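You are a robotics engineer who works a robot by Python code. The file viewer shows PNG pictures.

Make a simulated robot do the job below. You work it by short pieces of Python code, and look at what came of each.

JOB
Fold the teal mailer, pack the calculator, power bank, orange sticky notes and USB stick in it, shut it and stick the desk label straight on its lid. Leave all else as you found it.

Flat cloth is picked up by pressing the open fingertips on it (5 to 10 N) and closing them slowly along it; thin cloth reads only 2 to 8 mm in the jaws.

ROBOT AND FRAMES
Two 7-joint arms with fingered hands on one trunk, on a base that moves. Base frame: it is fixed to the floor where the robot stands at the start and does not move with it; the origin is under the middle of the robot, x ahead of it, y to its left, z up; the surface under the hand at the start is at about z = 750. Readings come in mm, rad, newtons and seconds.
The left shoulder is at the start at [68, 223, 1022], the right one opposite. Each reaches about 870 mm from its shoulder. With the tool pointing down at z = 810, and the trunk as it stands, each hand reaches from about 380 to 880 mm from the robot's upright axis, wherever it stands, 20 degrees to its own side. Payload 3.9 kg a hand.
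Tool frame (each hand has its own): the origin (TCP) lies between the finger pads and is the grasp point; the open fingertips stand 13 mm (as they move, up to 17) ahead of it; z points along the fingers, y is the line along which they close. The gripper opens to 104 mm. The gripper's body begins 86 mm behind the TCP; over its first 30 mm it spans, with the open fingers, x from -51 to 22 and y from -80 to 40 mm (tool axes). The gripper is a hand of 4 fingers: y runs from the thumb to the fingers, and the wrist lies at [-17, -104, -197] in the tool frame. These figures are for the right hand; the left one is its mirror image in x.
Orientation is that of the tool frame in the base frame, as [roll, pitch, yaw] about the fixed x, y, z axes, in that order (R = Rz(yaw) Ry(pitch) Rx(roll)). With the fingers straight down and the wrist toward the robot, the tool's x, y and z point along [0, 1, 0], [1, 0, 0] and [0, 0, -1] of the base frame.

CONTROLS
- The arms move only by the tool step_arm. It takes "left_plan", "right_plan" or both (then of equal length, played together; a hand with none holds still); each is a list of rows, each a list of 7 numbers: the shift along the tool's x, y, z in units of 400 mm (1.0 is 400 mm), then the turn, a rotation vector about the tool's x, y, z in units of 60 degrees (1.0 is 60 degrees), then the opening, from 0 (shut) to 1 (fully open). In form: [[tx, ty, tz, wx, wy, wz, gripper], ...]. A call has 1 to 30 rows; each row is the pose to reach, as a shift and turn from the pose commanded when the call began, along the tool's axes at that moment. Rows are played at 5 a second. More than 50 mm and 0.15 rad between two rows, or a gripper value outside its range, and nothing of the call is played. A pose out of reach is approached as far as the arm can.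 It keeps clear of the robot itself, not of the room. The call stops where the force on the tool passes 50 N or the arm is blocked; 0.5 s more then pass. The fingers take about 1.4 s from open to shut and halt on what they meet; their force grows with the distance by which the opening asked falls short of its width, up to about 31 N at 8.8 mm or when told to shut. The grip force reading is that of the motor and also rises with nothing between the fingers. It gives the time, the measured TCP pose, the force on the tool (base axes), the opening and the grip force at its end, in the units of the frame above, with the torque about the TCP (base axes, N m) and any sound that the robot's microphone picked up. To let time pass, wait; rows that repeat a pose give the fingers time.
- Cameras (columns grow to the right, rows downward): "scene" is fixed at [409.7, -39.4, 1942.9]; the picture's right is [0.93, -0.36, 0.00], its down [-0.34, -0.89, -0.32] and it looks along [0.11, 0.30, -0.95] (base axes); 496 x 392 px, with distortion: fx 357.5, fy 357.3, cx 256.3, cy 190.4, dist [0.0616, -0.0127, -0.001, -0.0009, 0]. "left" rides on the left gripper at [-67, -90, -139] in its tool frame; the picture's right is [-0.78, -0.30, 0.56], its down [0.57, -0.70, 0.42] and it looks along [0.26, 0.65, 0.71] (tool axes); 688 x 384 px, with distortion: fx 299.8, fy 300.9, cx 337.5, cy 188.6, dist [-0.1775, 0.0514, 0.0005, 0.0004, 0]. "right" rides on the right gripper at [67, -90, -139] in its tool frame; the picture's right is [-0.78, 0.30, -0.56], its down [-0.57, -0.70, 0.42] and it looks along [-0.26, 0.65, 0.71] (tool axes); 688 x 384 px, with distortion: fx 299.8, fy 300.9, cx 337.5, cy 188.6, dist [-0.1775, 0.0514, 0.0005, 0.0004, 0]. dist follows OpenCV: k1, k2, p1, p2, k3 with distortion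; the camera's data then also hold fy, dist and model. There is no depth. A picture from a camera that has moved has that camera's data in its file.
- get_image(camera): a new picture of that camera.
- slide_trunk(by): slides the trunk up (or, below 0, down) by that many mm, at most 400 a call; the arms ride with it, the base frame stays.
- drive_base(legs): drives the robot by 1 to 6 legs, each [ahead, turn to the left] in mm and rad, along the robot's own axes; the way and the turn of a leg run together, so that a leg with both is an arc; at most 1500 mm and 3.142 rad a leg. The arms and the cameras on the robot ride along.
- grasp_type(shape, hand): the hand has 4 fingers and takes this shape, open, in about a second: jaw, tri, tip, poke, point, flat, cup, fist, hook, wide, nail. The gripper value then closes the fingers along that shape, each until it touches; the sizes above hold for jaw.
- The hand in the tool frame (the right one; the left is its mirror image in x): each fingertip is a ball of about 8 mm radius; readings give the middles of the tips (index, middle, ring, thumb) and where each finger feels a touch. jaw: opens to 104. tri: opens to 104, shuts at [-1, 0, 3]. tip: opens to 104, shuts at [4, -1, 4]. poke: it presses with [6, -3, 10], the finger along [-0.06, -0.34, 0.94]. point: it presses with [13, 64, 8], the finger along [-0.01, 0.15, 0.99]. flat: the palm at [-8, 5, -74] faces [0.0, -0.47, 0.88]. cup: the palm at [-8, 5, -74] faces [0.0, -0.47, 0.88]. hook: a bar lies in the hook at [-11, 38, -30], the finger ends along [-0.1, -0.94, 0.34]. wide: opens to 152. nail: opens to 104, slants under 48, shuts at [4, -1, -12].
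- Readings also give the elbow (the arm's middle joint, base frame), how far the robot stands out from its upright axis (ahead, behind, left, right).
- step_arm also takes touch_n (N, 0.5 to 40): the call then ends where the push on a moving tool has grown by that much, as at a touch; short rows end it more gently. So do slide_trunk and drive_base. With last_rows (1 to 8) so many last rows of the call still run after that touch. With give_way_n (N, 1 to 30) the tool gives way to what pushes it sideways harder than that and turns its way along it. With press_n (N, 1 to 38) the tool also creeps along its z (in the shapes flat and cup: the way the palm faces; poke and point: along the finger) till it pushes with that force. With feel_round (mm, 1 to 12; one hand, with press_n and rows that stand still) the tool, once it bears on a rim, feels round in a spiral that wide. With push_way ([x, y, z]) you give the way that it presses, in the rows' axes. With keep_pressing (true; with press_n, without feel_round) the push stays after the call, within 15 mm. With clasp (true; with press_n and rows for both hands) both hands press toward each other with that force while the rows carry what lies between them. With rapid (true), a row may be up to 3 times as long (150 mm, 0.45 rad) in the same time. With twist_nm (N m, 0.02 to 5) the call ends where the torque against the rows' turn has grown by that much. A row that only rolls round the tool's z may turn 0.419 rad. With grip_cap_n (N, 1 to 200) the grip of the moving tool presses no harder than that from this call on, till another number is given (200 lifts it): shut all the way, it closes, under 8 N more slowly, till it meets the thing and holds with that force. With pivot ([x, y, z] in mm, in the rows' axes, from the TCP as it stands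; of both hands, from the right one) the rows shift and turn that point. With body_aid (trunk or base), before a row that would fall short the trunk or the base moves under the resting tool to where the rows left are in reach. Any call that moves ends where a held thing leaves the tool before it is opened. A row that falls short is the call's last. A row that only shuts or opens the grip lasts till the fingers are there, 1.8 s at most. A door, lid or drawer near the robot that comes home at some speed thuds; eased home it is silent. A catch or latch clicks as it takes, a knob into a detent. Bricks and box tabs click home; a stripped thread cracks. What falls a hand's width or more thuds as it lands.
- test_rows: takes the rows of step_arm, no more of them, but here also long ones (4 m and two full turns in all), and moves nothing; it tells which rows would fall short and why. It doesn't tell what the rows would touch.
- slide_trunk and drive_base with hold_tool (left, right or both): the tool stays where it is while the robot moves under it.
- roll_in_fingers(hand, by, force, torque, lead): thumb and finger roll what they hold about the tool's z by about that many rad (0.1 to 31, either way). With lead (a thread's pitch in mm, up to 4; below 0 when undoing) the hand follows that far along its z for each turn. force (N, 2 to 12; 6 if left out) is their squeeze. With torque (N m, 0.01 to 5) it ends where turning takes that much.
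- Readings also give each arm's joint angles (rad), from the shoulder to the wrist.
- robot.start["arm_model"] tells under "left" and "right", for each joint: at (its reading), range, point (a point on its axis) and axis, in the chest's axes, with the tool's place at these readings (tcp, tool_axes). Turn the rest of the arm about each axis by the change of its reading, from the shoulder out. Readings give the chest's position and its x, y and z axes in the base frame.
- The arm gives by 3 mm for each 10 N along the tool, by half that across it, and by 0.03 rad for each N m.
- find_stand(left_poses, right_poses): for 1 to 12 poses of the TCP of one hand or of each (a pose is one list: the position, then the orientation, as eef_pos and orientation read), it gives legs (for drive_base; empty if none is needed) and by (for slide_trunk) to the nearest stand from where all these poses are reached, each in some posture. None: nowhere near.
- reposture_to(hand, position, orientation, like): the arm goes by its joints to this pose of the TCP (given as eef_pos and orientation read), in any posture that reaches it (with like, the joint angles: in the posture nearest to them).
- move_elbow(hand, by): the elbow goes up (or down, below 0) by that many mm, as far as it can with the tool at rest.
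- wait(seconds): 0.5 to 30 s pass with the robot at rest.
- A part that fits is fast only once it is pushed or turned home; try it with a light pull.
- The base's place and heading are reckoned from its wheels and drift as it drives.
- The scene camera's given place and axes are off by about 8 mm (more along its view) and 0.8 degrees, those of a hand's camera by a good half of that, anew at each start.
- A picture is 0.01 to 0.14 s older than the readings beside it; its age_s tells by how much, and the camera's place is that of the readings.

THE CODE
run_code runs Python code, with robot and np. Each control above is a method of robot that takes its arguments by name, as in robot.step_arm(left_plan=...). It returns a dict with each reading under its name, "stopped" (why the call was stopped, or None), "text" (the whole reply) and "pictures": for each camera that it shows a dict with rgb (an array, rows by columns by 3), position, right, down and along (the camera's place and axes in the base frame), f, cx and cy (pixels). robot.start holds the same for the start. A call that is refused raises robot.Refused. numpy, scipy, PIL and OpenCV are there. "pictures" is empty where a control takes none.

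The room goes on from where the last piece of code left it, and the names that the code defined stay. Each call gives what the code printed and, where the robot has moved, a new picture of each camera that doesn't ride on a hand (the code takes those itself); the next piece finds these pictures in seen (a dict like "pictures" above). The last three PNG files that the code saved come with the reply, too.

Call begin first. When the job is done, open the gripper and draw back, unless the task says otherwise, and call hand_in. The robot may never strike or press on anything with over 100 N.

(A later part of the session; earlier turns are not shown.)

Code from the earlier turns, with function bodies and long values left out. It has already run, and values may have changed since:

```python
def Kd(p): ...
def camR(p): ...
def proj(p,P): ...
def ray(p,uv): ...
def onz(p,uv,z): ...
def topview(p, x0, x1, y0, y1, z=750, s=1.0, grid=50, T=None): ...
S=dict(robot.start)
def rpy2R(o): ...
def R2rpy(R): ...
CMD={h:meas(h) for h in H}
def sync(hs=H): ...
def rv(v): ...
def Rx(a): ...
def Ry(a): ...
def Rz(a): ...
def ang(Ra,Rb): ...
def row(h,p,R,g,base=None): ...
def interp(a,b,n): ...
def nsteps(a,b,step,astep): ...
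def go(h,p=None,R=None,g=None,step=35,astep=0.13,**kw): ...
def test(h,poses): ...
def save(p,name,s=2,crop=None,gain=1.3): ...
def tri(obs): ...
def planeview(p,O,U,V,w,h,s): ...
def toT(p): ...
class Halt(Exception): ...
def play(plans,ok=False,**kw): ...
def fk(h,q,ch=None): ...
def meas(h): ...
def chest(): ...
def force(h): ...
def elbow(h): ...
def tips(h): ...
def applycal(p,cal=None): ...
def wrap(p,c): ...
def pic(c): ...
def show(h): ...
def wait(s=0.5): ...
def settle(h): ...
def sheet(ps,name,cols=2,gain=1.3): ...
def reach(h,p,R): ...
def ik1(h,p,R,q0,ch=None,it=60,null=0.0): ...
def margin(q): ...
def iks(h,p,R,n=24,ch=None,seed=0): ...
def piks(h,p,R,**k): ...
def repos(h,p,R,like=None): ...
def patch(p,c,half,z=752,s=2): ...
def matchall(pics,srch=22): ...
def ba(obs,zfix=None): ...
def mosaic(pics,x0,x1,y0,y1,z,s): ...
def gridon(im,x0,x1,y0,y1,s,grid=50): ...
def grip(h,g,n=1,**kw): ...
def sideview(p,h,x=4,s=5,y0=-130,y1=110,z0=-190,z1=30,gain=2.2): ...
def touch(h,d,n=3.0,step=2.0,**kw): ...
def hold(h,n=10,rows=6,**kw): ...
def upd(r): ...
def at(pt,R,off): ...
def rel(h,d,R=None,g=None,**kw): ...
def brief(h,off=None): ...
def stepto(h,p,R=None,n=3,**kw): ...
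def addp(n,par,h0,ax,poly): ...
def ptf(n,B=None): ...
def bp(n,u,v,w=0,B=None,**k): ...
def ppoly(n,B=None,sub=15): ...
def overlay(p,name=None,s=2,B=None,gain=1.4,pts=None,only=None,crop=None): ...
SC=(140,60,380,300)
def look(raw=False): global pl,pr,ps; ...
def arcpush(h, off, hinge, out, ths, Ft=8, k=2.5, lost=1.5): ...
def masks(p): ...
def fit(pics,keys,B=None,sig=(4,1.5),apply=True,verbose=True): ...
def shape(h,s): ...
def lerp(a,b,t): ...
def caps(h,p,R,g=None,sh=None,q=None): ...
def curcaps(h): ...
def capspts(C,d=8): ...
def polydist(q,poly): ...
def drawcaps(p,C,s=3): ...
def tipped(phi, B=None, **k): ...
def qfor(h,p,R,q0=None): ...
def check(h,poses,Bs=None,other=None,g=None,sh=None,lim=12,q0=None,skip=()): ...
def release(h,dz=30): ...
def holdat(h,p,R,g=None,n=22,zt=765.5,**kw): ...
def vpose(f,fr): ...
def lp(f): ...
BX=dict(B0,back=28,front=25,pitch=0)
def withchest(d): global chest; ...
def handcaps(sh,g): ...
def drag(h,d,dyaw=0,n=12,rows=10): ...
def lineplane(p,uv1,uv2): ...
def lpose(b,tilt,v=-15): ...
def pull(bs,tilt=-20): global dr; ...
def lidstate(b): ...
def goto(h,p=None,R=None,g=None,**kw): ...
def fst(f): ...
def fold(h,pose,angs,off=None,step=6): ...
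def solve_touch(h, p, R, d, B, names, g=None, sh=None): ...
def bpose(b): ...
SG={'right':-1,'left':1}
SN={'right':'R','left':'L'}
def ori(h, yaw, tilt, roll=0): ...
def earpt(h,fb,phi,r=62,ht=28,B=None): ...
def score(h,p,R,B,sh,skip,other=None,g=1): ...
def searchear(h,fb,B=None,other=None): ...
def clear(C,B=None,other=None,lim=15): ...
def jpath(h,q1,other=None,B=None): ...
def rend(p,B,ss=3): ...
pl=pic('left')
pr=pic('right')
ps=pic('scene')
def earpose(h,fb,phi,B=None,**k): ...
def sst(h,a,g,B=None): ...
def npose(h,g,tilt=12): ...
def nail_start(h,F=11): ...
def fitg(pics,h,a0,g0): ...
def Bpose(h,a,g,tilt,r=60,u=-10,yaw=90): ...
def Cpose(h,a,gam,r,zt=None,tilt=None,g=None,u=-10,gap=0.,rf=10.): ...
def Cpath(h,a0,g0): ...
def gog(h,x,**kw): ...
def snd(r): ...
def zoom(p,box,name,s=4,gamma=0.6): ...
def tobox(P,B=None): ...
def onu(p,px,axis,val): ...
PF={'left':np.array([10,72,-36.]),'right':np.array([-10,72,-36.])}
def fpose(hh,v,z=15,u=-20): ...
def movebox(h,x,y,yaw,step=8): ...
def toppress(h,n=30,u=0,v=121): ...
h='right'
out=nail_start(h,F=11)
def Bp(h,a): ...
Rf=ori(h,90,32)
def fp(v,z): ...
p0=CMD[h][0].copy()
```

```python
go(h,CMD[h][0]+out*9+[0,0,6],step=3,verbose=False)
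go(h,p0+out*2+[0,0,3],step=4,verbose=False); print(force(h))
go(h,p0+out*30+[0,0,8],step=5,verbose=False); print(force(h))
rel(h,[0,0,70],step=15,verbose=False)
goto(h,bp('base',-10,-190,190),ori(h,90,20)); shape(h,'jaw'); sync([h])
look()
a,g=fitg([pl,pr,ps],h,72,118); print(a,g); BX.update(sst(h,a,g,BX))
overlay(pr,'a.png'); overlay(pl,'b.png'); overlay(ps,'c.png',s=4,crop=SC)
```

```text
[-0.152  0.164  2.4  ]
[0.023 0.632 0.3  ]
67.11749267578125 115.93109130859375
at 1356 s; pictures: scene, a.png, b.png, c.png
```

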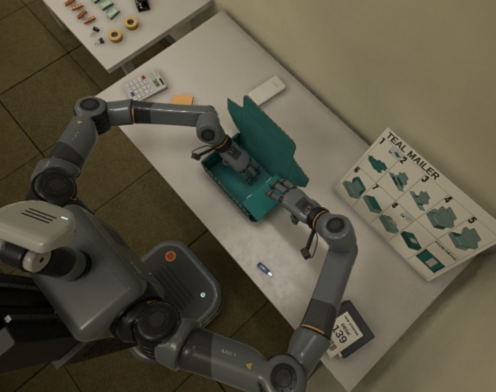

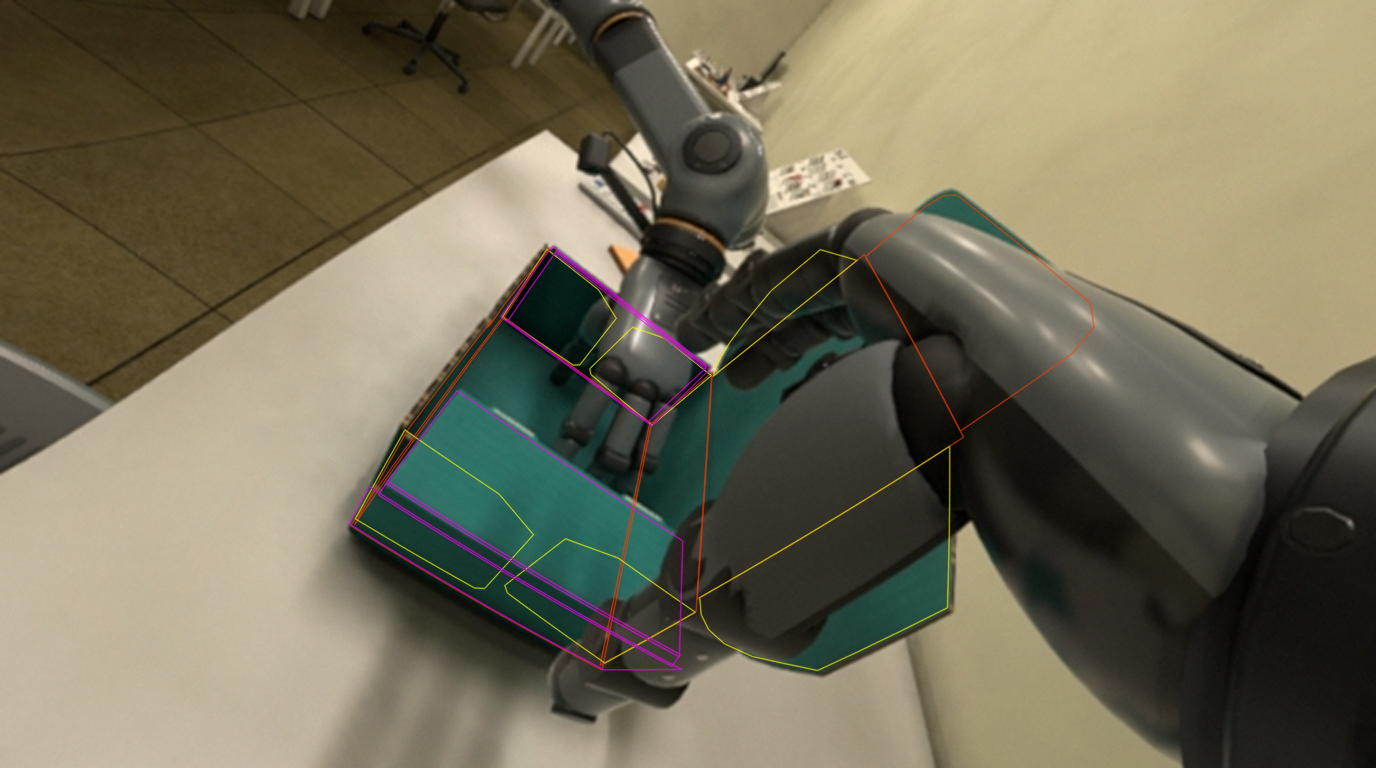

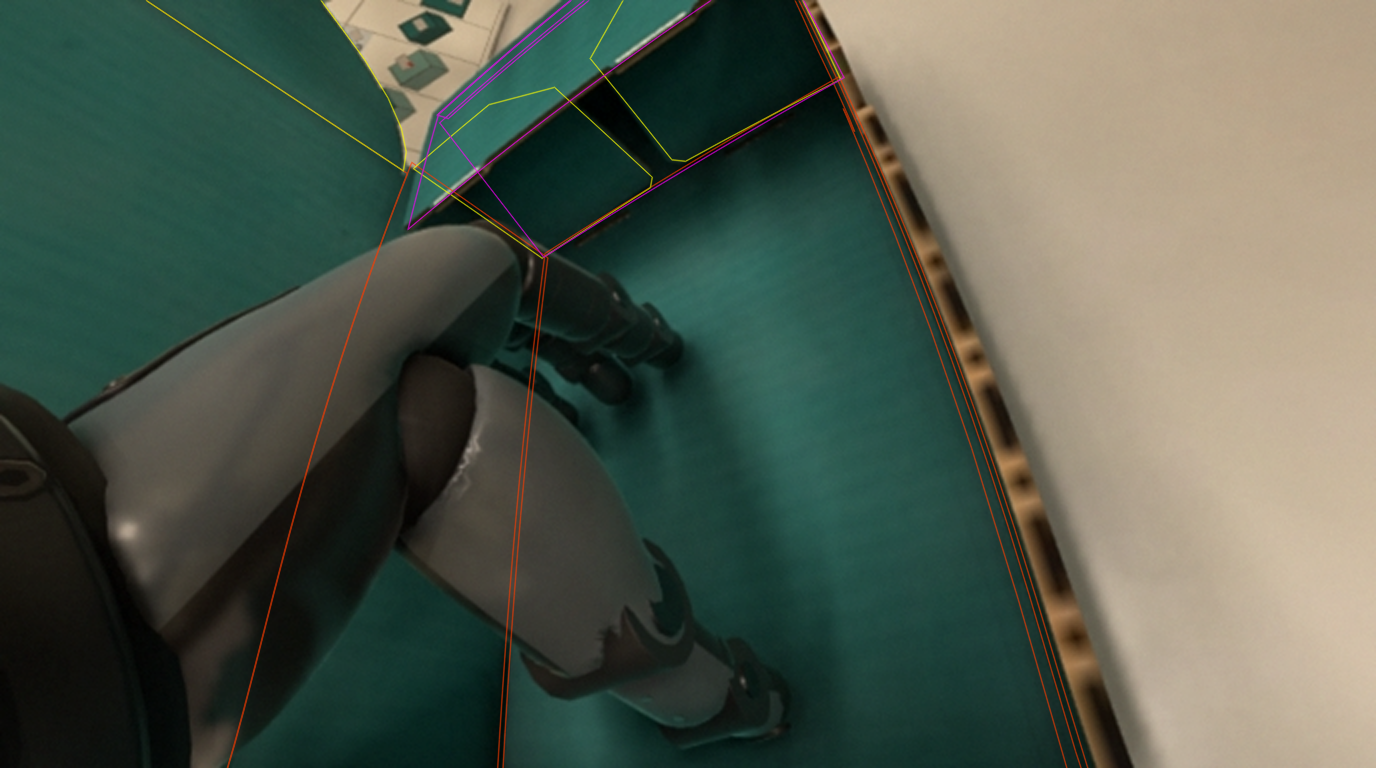

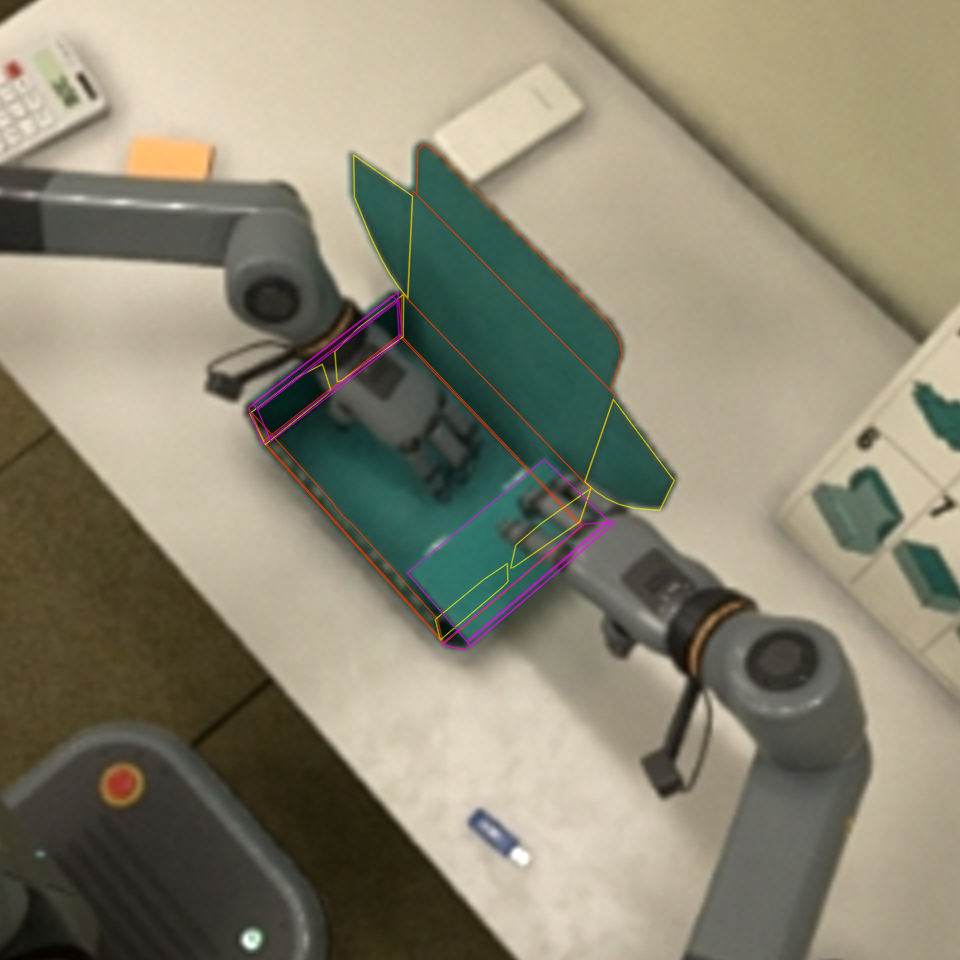

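```python
def Tpose(h,a,zt,tilt,g,gap,u=-10):
    T=bp('side'+SN[h],u,SG[h]*(125+zt),-2.5-8-gap,B=sst(h,a,0,BX)); R=ori(h,90,tilt)
    return at(T,R,np.array([0,-(9+52*g),3.])),R,g
Q=[Tpose(h,67,55,32,0.75,8),Tpose(h,78,52,27,0.7,1.5),Cpose(h,90,118,57,zt=46,gap=2),Cpose(h,90,135,57,zt=41,gap=2),Cpose(h,90,150,57,zt=34,gap=2),Cpose(h,90,162,57,zt=29,gap=2),Cpose(h,90,172,57,zt=26,gap=2),Cpose(h,90,180,57,zt=25,gap=1.5)]
QB=[sst(h,a_,g_,BX) for a_,g_ in [(67,116),(78,116),(90,118),(90,135),(90,150),(90,162),(90,172),(90,180)]]
print([round(x[2],2) for x in Q])
check(h,Q,QB,curcaps('left'),lim=8,skip=[(n+i,k) for n in('index','middle','ring','thumb') for i in '012' for k in('earFR','earBR')])
p,R,g=Q[0]; goto(h,p+out*5+[0,0,60],R,g); goto(h,p,R,g,step=12); brief(h)
for i in range(1,8):
    gog(h,Q[i],step=4,grip_cap_n=16 if i<6 else 24); wait(0.5); print(i,round(Q[i][2]*104),S[h+'_grip_width'],S[h+'_gripper_force'],end=' '); brief(h)
    if np.linalg.norm(force(h))>14: break
if i==7:
    grip(h,0.0,3,grip_cap_n=31,verbose=False); wait(0.5); print(S[h+'_grip_width'],S[h+'_gripper_force'],end=' '); brief(h)
BX.update(QB[i]); look(); zoom(pl,(190,0,460,150),'a.png',s=5)
```

```text
[0.75, 0.7, 0.56, 0.47, 0.37, 0.27, 0.18, 0.1]
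0 [630.  55. 823.] ik 0 m 0.95 [(4, 'thumb1', 'sideR'), (4, 'thumb1', 'stripR'), (6, 'index2', 'innerR'), (6, 'middle2', 'innerR'), (6, 'thumb2', 'sideR')]
1 [630.  71. 823.] ik 0 m 0.93 [(0, 'thumb2', 'sideR'), (1, 'thumb1', 'sideR'), (2, 'thumb1', 'stripR'), (7, 'thumb0', 'sideR'), (7, 'thumb0', 'stripR'), (7, 'thumb2', 'stripR')]
2 [630.  78. 812.] ik 0 m 0.93 [(-1, 'thumb2', 'sideR'), (1, 'index2', 'innerR'), (1, 'middle2', 'innerR'), (4, 'ring2', 'innerR'), (4, 'thumb1', 'sideR'), (8, 'thumb1', 'stripR')]
3 [630.  75. 801.] ik 0 m 0.94 [(-1, 'thumb2', 'sideR'), (1, 'index2', 'innerR'), (1, 'middle2', 'innerR'), (3, 'ring2', 'innerR'), (3, 'thumb1', 'sideR'), (4, 'thumb0', 'sideR'), (4, 'thumb0', 'stripR')]
4 [630.  71. 792.] ik 0 m 0.96 [(-1, 'thumb2', 'sideR'), (2, 'index2', 'innerR'), (2, 'middle2', 'innerR'), (3, 'ring2', 'innerR'), (4, 'thumb0', 'sideR'), (4, 'thumb0', 'stripR'), (4, 'thumb1', 'sideR')]
5 [630.  66. 786.] ik 0 m 0.97 [(-1, 'thumb2', 'sideR'), (2, 'index2', 'innerR'), (2, 'middle2', 'innerR'), (3, 'ring2', 'innerR'), (5, 'thumb0', 'sideR'), (5, 'thumb0', 'stripR'), (6, 'thumb1', 'sideR')]
6 [630.  61. 782.] ik 0 m 0.97 [(-1, 'thumb2', 'sideR'), (2, 'index2', 'innerR'), (2, 'middle2', 'innerR'), (3, 'ring2', 'innerR'), (7, 'thumb1', 'sideR'), (8, 'thumb0', 'sideR'), (8, 'thumb0', 'stripR')]
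7 [630.  58. 780.] ik 0 m 0.98 [(-1, 'thumb2', 'sideR'), (2, 'index2', 'innerR'), (2, 'middle2', 'innerR'), (2, 'ring2', 'innerR'), (6, 'thumb2', 'innerR'), (8, 'thumb1', 'sideR')]
   [631.1  52.  822.7] F [-0.1 -0.1 -0.5] tips [11.6, 47.3, 4.0] [0.2, -47.5, 3.3] touch None
1 73 73.0 0.0    [630.9  68.3 823.7] F [-1.1 -0.7  0.3] tips [10.5, 43.1, 4.0] [0.3, -45.3, 3.3] touch [None, None, None, [0.2, -37.5, 4.3]]
2 58 60.8 0.9    [630.8  76.1 813. ] F [ 0.  -1.7  0.1] tips [9.8, 36.4, 4.2] [-0.2, -40.0, 2.8] touch [None, None, None, [-0.2, -31.8, 4.9]]
3 49 43.0 0.3    [630.5  72.9 801.7] F [ 0.7 -0.2  1.6] tips [9.1, 29.0, 3.5] [0.7, -32.6, 3.4] touch [None, None, [-32.4, 19.2, 3.4], [0.3, -25.0, 4.7]]
4 38 34.5 1.5    [630.   68.1 792.3] F [ 0.3 -1.4  2. ] tips [9.2, 23.1, 4.1] [-0.1, -26.1, 3.1] touch [[9.5, 17.8, 6.0], None, None, [-0.1, -19.2, 4.0]]
5 28 27.4 2.5    [631.9  62.5 787.6] F [-0.1 -1.1  1.8] tips [9.3, 20.5, 3.8] [0.5, -23.1, 2.8] touch [[8.7, 12.9, 5.3], None, [-31.2, 12.0, 1.9], [0.0, -15.3, 2.9]]
6 19 21.3 7.9    [631.1  58.3 782.3] F [ 0.2 -1.4  2. ] tips [7.9, 16.1, 3.1] [0.1, -16.7, 1.8] touch [[7.4, 10.6, 3.5], [-11.5, 10.2, 4.2], [-31.4, 9.1, 0.6], [0.5, -9.2, 2.9]]
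7 11 13.7 13.0    [630.6  55.1 781.3] F [ 0.2 -0.4  2. ] tips [8.1, 12.9, 3.3] [-1.3, -13.0, 2.3] touch [[8.2, 7.4, 3.6], [-11.6, 7.4, 4.5], [-30.6, 7.0, -0.1], [-1.0, -7.0, 2.3]]
11.1 30.7    [630.3  52.9 779.8] F [ 1.1 -4.4  1.1] tips [7.5, 11.4, 3.1] [-1.7, -10.4, 1.0] touch [[8.8, 6.1, 3.6], [-11.3, 5.8, 3.4], [-30.1, 5.4, -1.2], [-1.6, -4.7, 0.5]]
at 1377 s; pictures: scene, b.png, c.png, a.png
```

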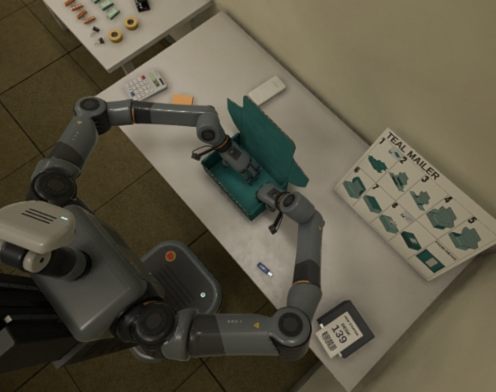

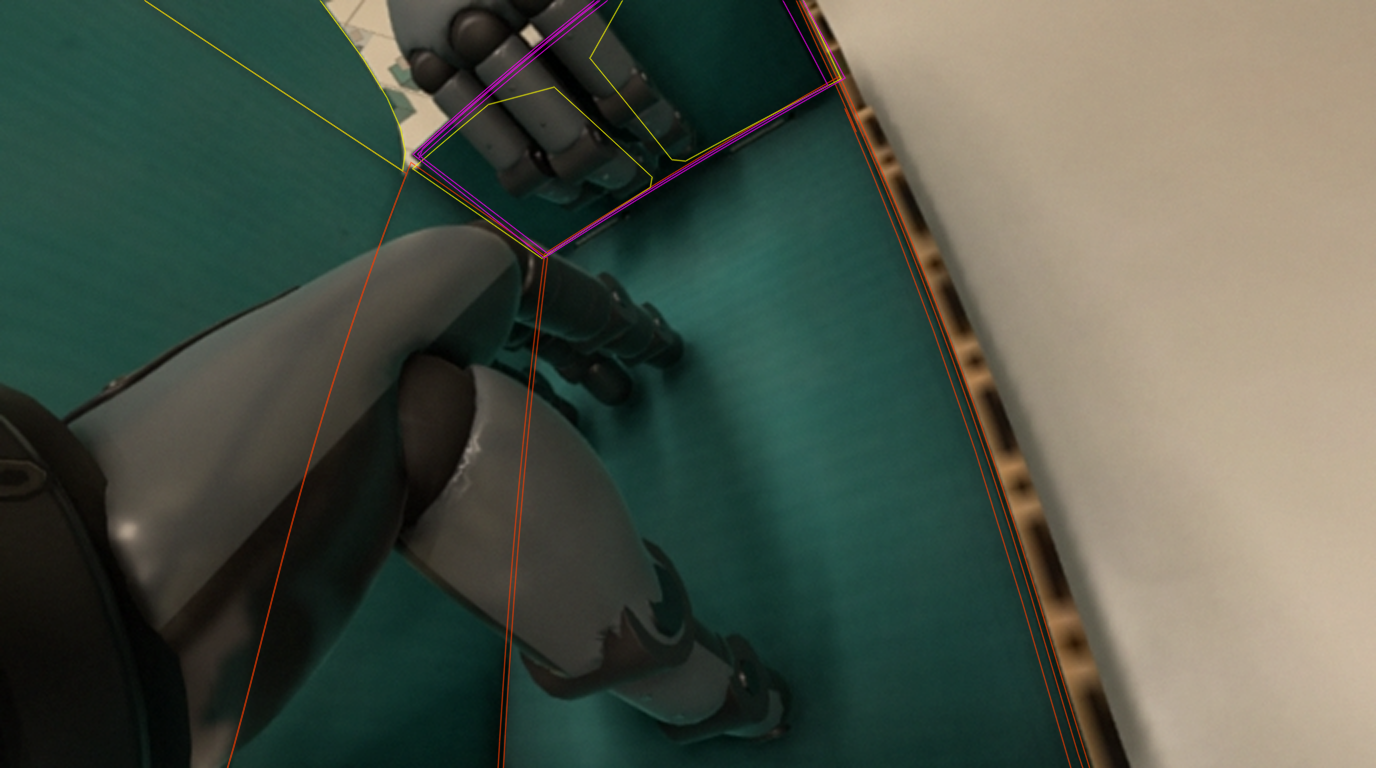

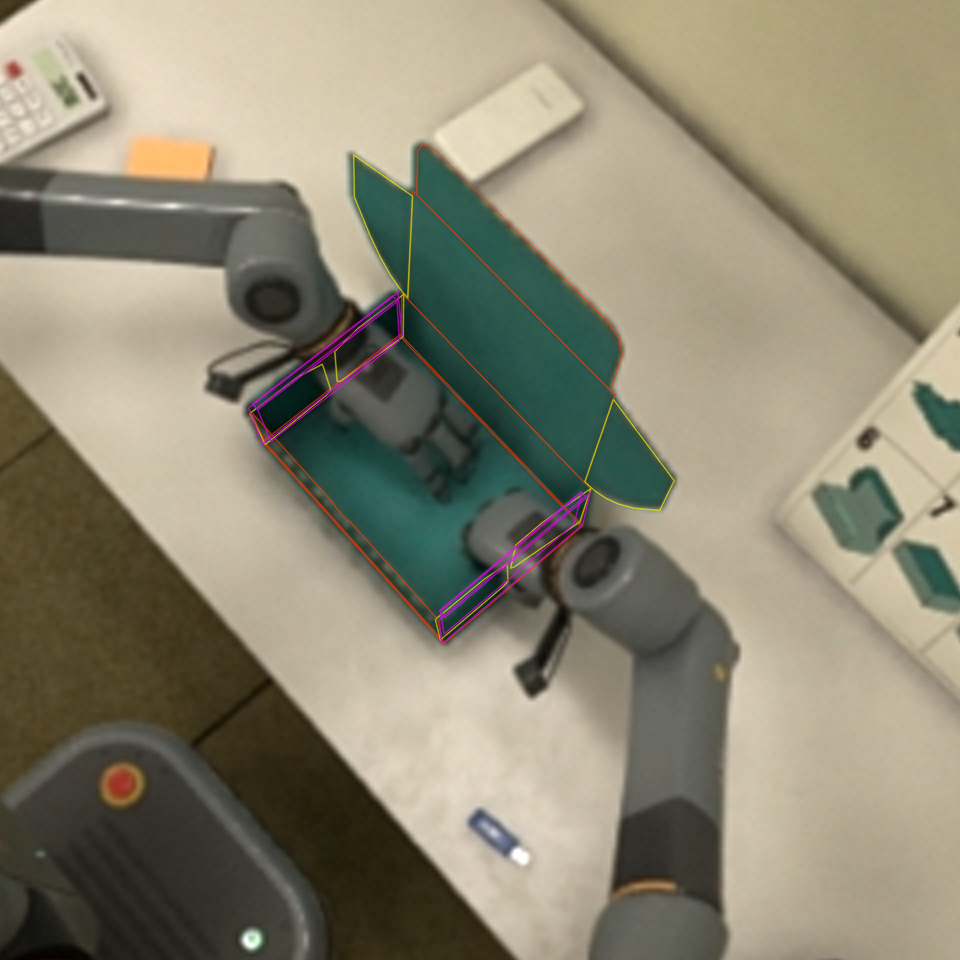

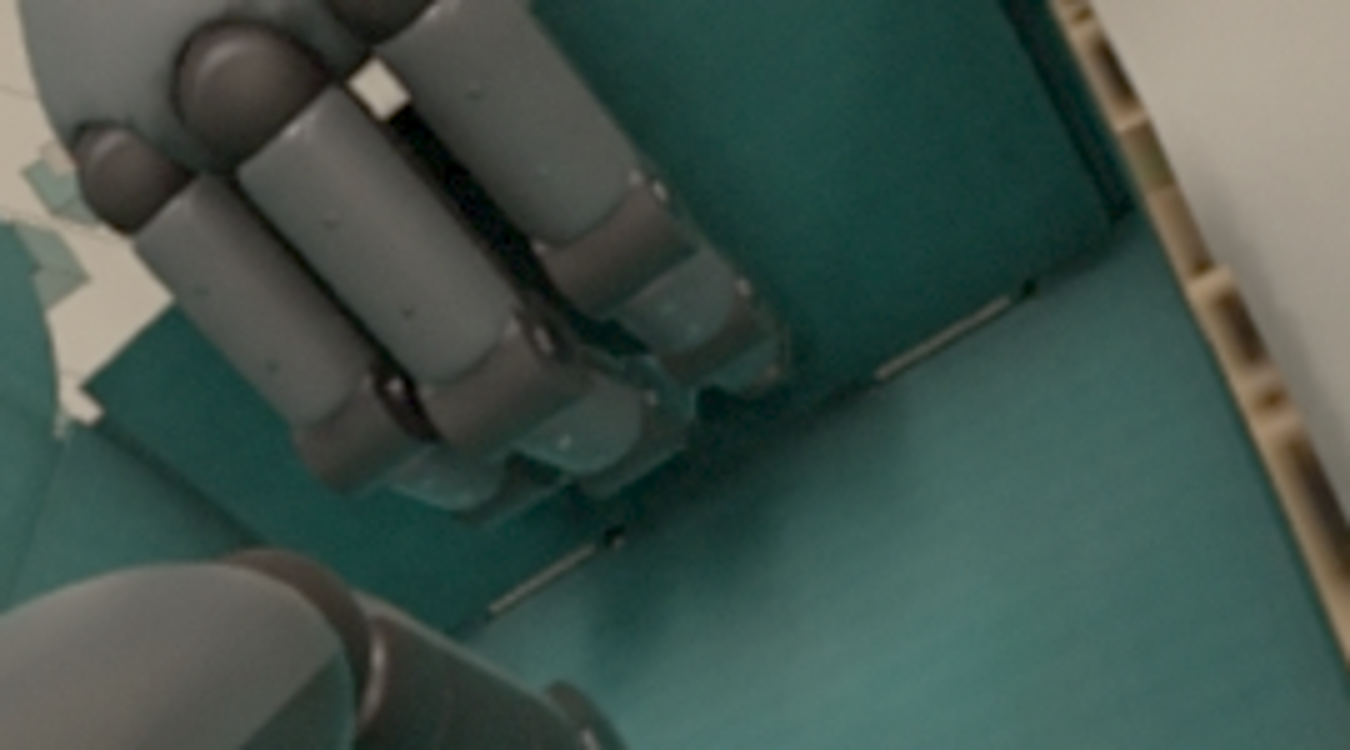

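```python
pp0=CMD[h][0].copy()
for i in range(8):
    r=stepto(h,CMD[h][0]+out*1.5,n=3); print(i,force(h).round(1),'w',S[h+'_grip_width'])
    if force(h)@out<-6: break
stepto(h,pp0+out*2.5,n=3)
r=grip(h,0.3,3,verbose=False,grip_cap_n=200); wait(1); brief(h)
look(); zoom(pl,(190,0,460,150),'a.png',s=5)
```

```text
0 [ 0.4 -2.2  1. ] w 10.7
1 [-1.7 -1.5  0.1] w 10.7
2 [-2.7  0.3  0.1] w 10.2
3 [-0.8  5.5  0.4] w 8.9
4 [-1.4  7.7 -0.5] w 8.4
   [632.   53.3 779.6] F [-0.8  0.6 -1.1] tips [9.5, 22.9, 4.5] [0.2, -25.6, 2.1] touch [[9.0, 15.7, 4.7], [-11.6, 15.6, 5.5], None, None]
at 1390 s; pictures: scene, b.png, c.png, a.png
```

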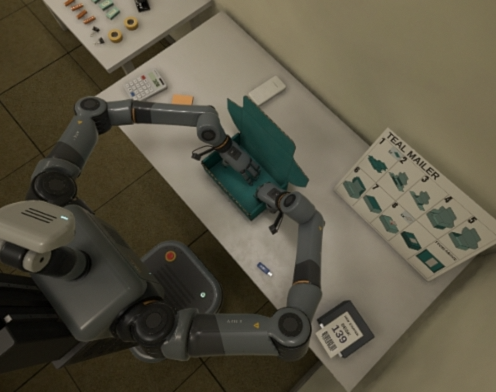

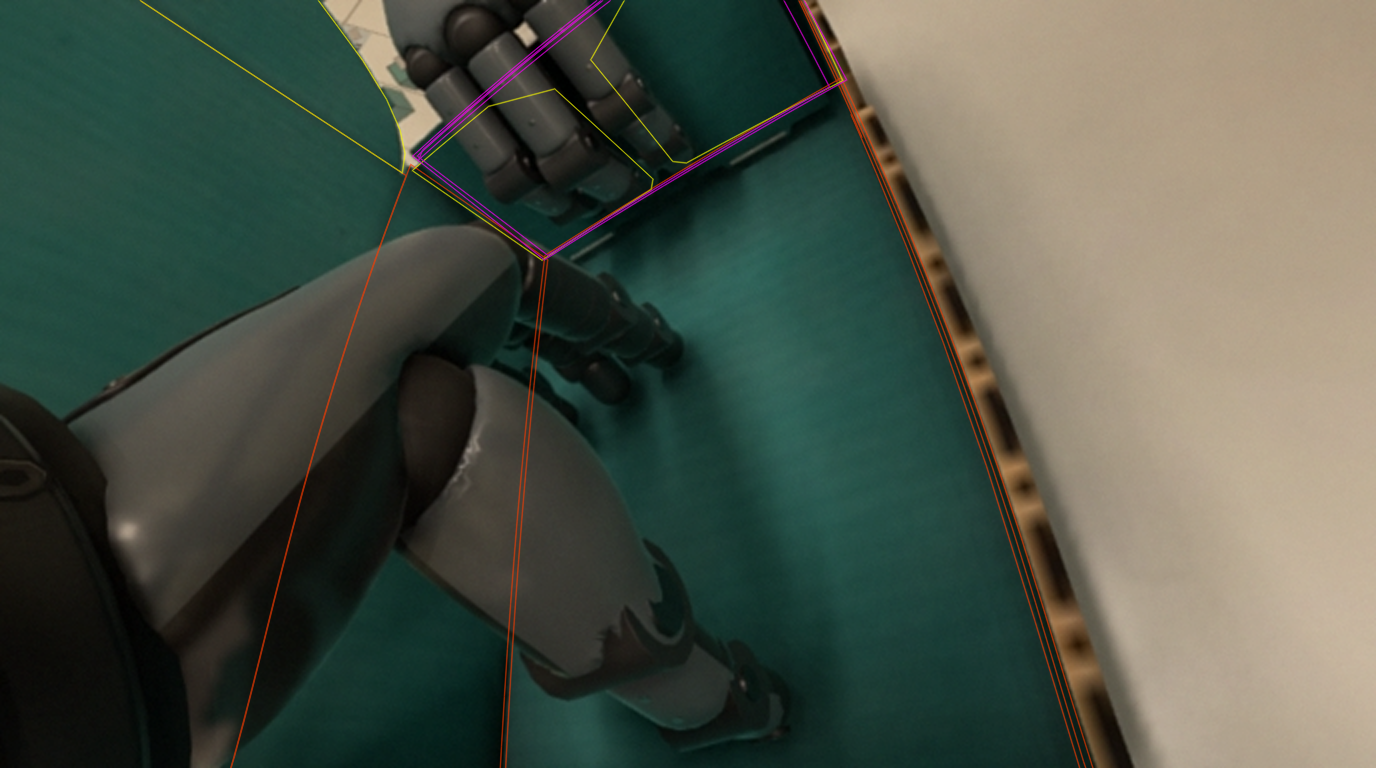

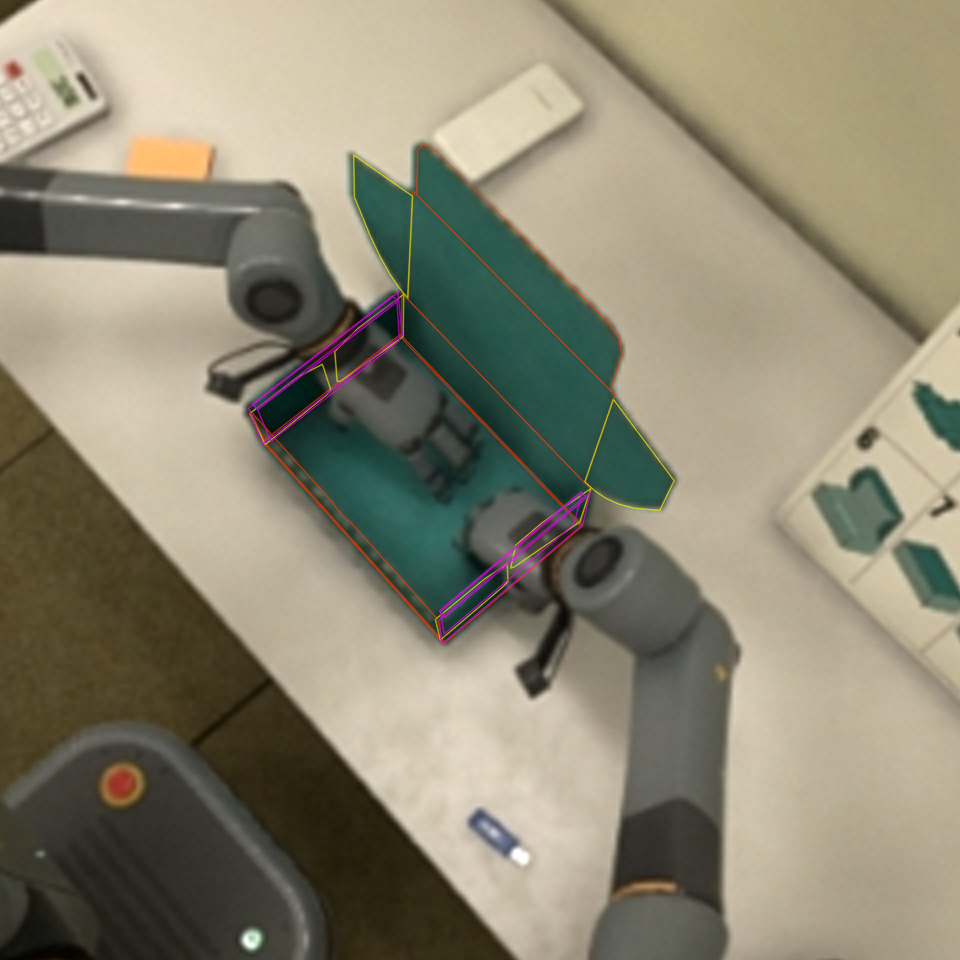

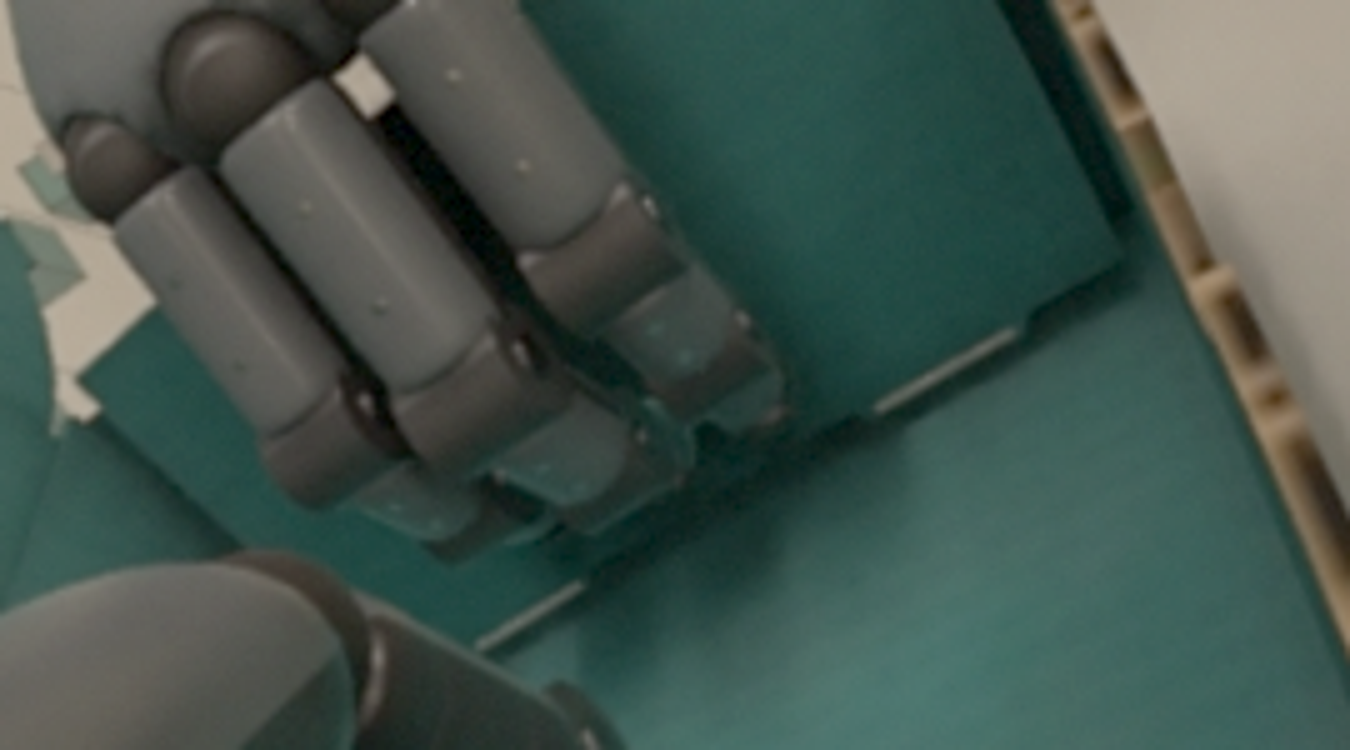

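```python
gog(h,(Q[4][0]+out*1,Q[4][1],Q[4][2]+0.12),step=4); wait(0.5); brief(h)
gog(h,(Q[3][0]+out*1,Q[3][1],Q[3][2]+0.16),step=4); wait(0.5); brief(h)
p,R=CMD[h]; go(h,p+out*2+[0,0,12],R,0.98,step=3,verbose=False); wait(0.5); brief(h)
rel(h,[0,0,100],step=12,verbose=False)
goto(h,bp('base',-10,-190,190),ori(h,90,20))
look()
a,g=fitg([pl,pr,ps],h,84,142); print(a,g); BX.update(sst(h,a,g,BX))
overlay(pr,'a.png'); overlay(pl,'b.png'); overlay(ps,'c.png',s=4,crop=SC)
shape(h,'flat'); sync([h])
```

```text
[631.1  69.1 790. ] F [0.4 0.  0.7] tips [10.4, 32.4, 4.3] [0.3, -33.5, 2.6] touch None
   [631.5  72.5 801.9] F [ 0.4  0.3 -0.2] tips [9.7, 40.5, 3.8] [0.3, -41.0, 3.8] touch None
   [630.2  70.6 814.4] F [ 0.3 -0.7  0.6] tips [12.3, 57.9, 2.8] [0.1, -59.3, 2.3] touch None
85.421875 139.10546875
at 1405 s; pictures: scene, a.png, b.png, c.png
```

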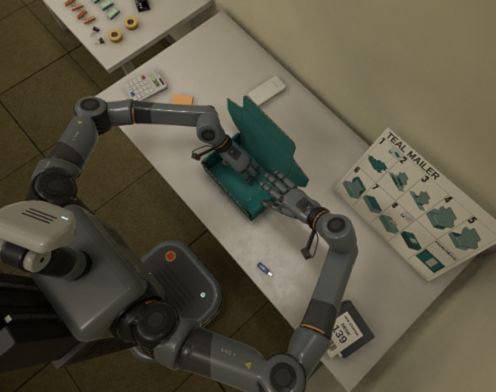

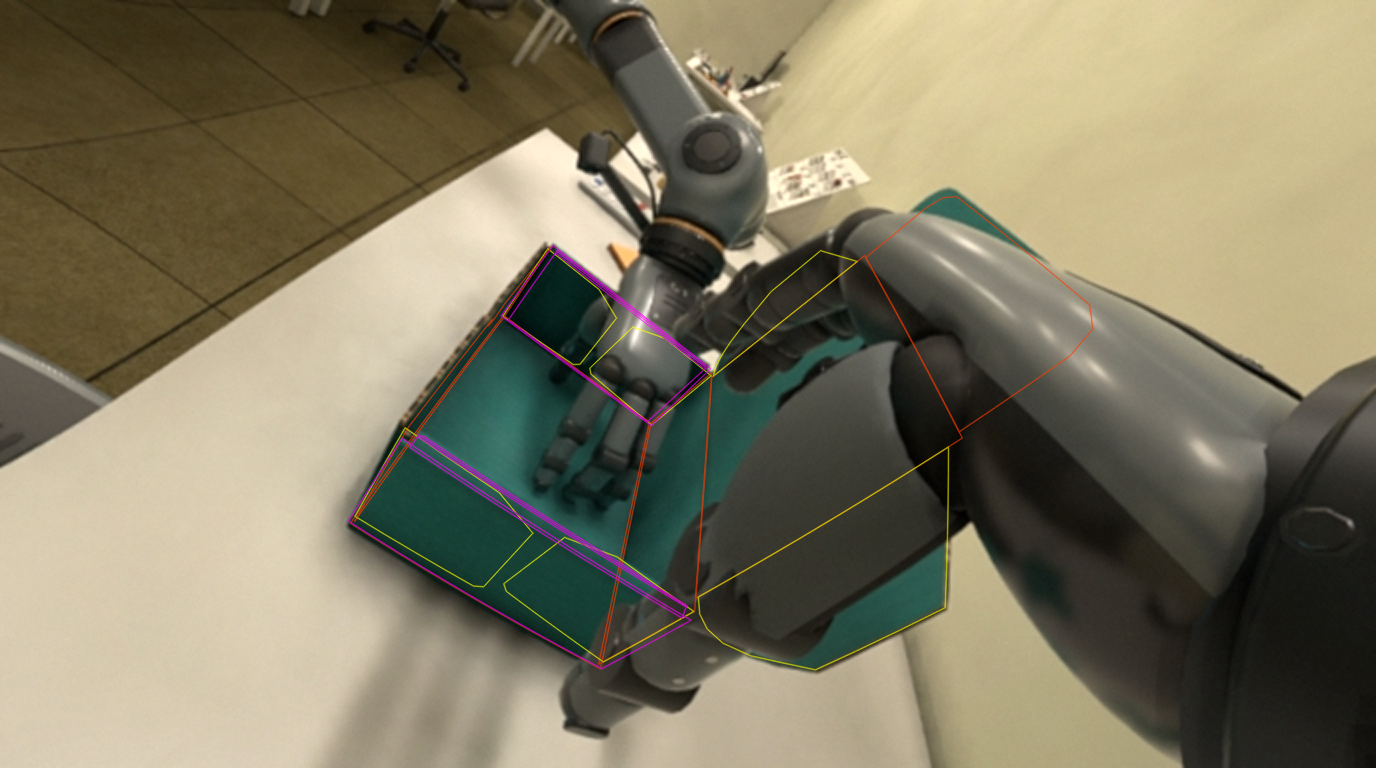

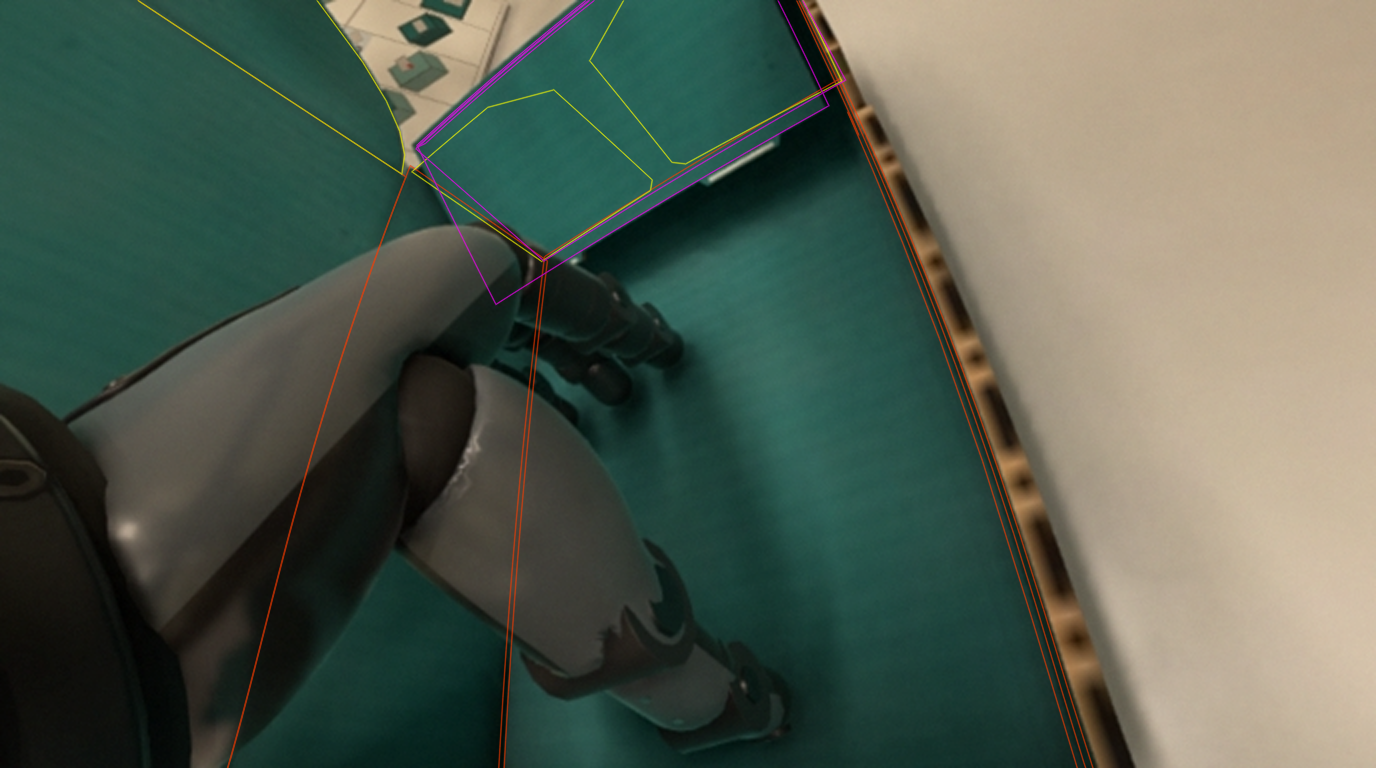

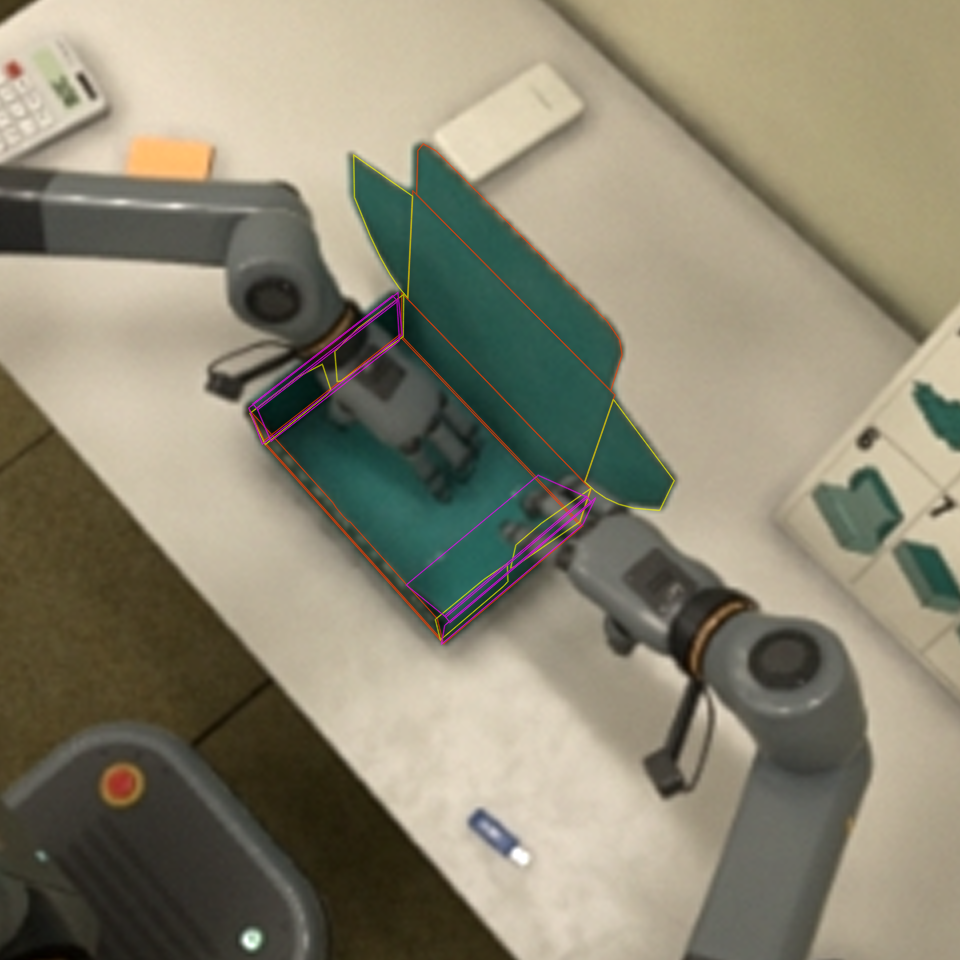

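```python
Rf=ori(h,90,30)
goto(h,fp(127,140),Rf); goto(h,fp(127,98),Rf,step=15)
touch(h,[0,0,-24],n=3,step=1.2,verbose=False); p0=CMD[h][0].copy()
for i in range(20):
    F=force(h); x=tobox(meas(h)[0]+meas(h)[1]@PF[h])
    d=np.array([0,0,-1.8])-out*(0.9 if F@out<3 and abs(x[1])>117 else 0)
    stepto(h,CMD[h][0]+d,n=2); print(i,x.round(1),force(h).round(1),(S.get(h+'_touch') or [None])[0])
    if force(h)[2]>34: break
look(); zoom(pl,(190,0,460,150),'a.png',s=5); overlay(pr,'b.png')
```

```text
STOPPED: stopped in row 14 (right hand): the force on the tool changed by as much as was asked; the commanded pose now lies on the row's line, as far along as the tool got
0 [  -0.1 -125.4   84.4] [ 0.5 -0.6  3.2] [15.0, 71.7, -40.3]
1 [   0.9 -124.2   82.9] [-0.2 -0.   4.8] [15.4, 70.9, -39.4]
2 [  -0.4 -124.6   83. ] [ 0.7 -0.8  8. ] [14.6, 70.1, -40.0]
3 [   1.1 -123.2   83.4] [-0.1  1.1  8.1] [15.0, 70.2, -41.0]
4 [   1.5 -121.5   81.9] [-0.6 -0.4  9.1] [14.6, 70.1, -42.1]
5 [   0.1 -119.9   81. ] [ 0.  -1.1 12.1] [14.7, 70.2, -42.5]
6 [  -0.4 -119.8   81. ] [ 0.9 -0.5 18.4] [14.9, 67.6, -41.1]
7 [   0.1 -119.3   83.1] [-0.3  1.2 19.4] [15.0, 68.0, -40.2]
8 [   1.6 -117.2   82.9] [-0.3  0.3 14.6] [14.8, 71.2, -44.0]
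9 [   1.3 -116.5   77.1] [-0.7  0.1 20.1] [15.1, 70.2, -42.7]
10 [   1.7 -116.5   78.9] [-0.6  1.4 23.2] [14.7, 68.3, -40.7]
11 [   1.3 -117.3   79.6] [ 1.3 -0.  25.4] [15.4, 70.7, -44.0]
12 [   0.3 -118.    77.9] [-0.3 -0.2 30. ] [15.0, 68.9, -41.9]
13 [  -1.  -117.7   80.5] [ 0.2 -2.  26.6] [14.9, 69.9, -44.1]
14 [   1.  -117.3   77.5] [-0.9 -3.3 29.5] [15.5, 70.0, -43.0]
15 [   1.4 -117.5   78.8] [ 0.4 -3.5 33.1] [14.6, 70.0, -43.1]
16 [   1.1 -117.6   79.1] [-0.9 -3.5 35.3] [14.9, 69.6, -43.1]
at 1432 s; pictures: scene, c.png, a.png, b.png
```

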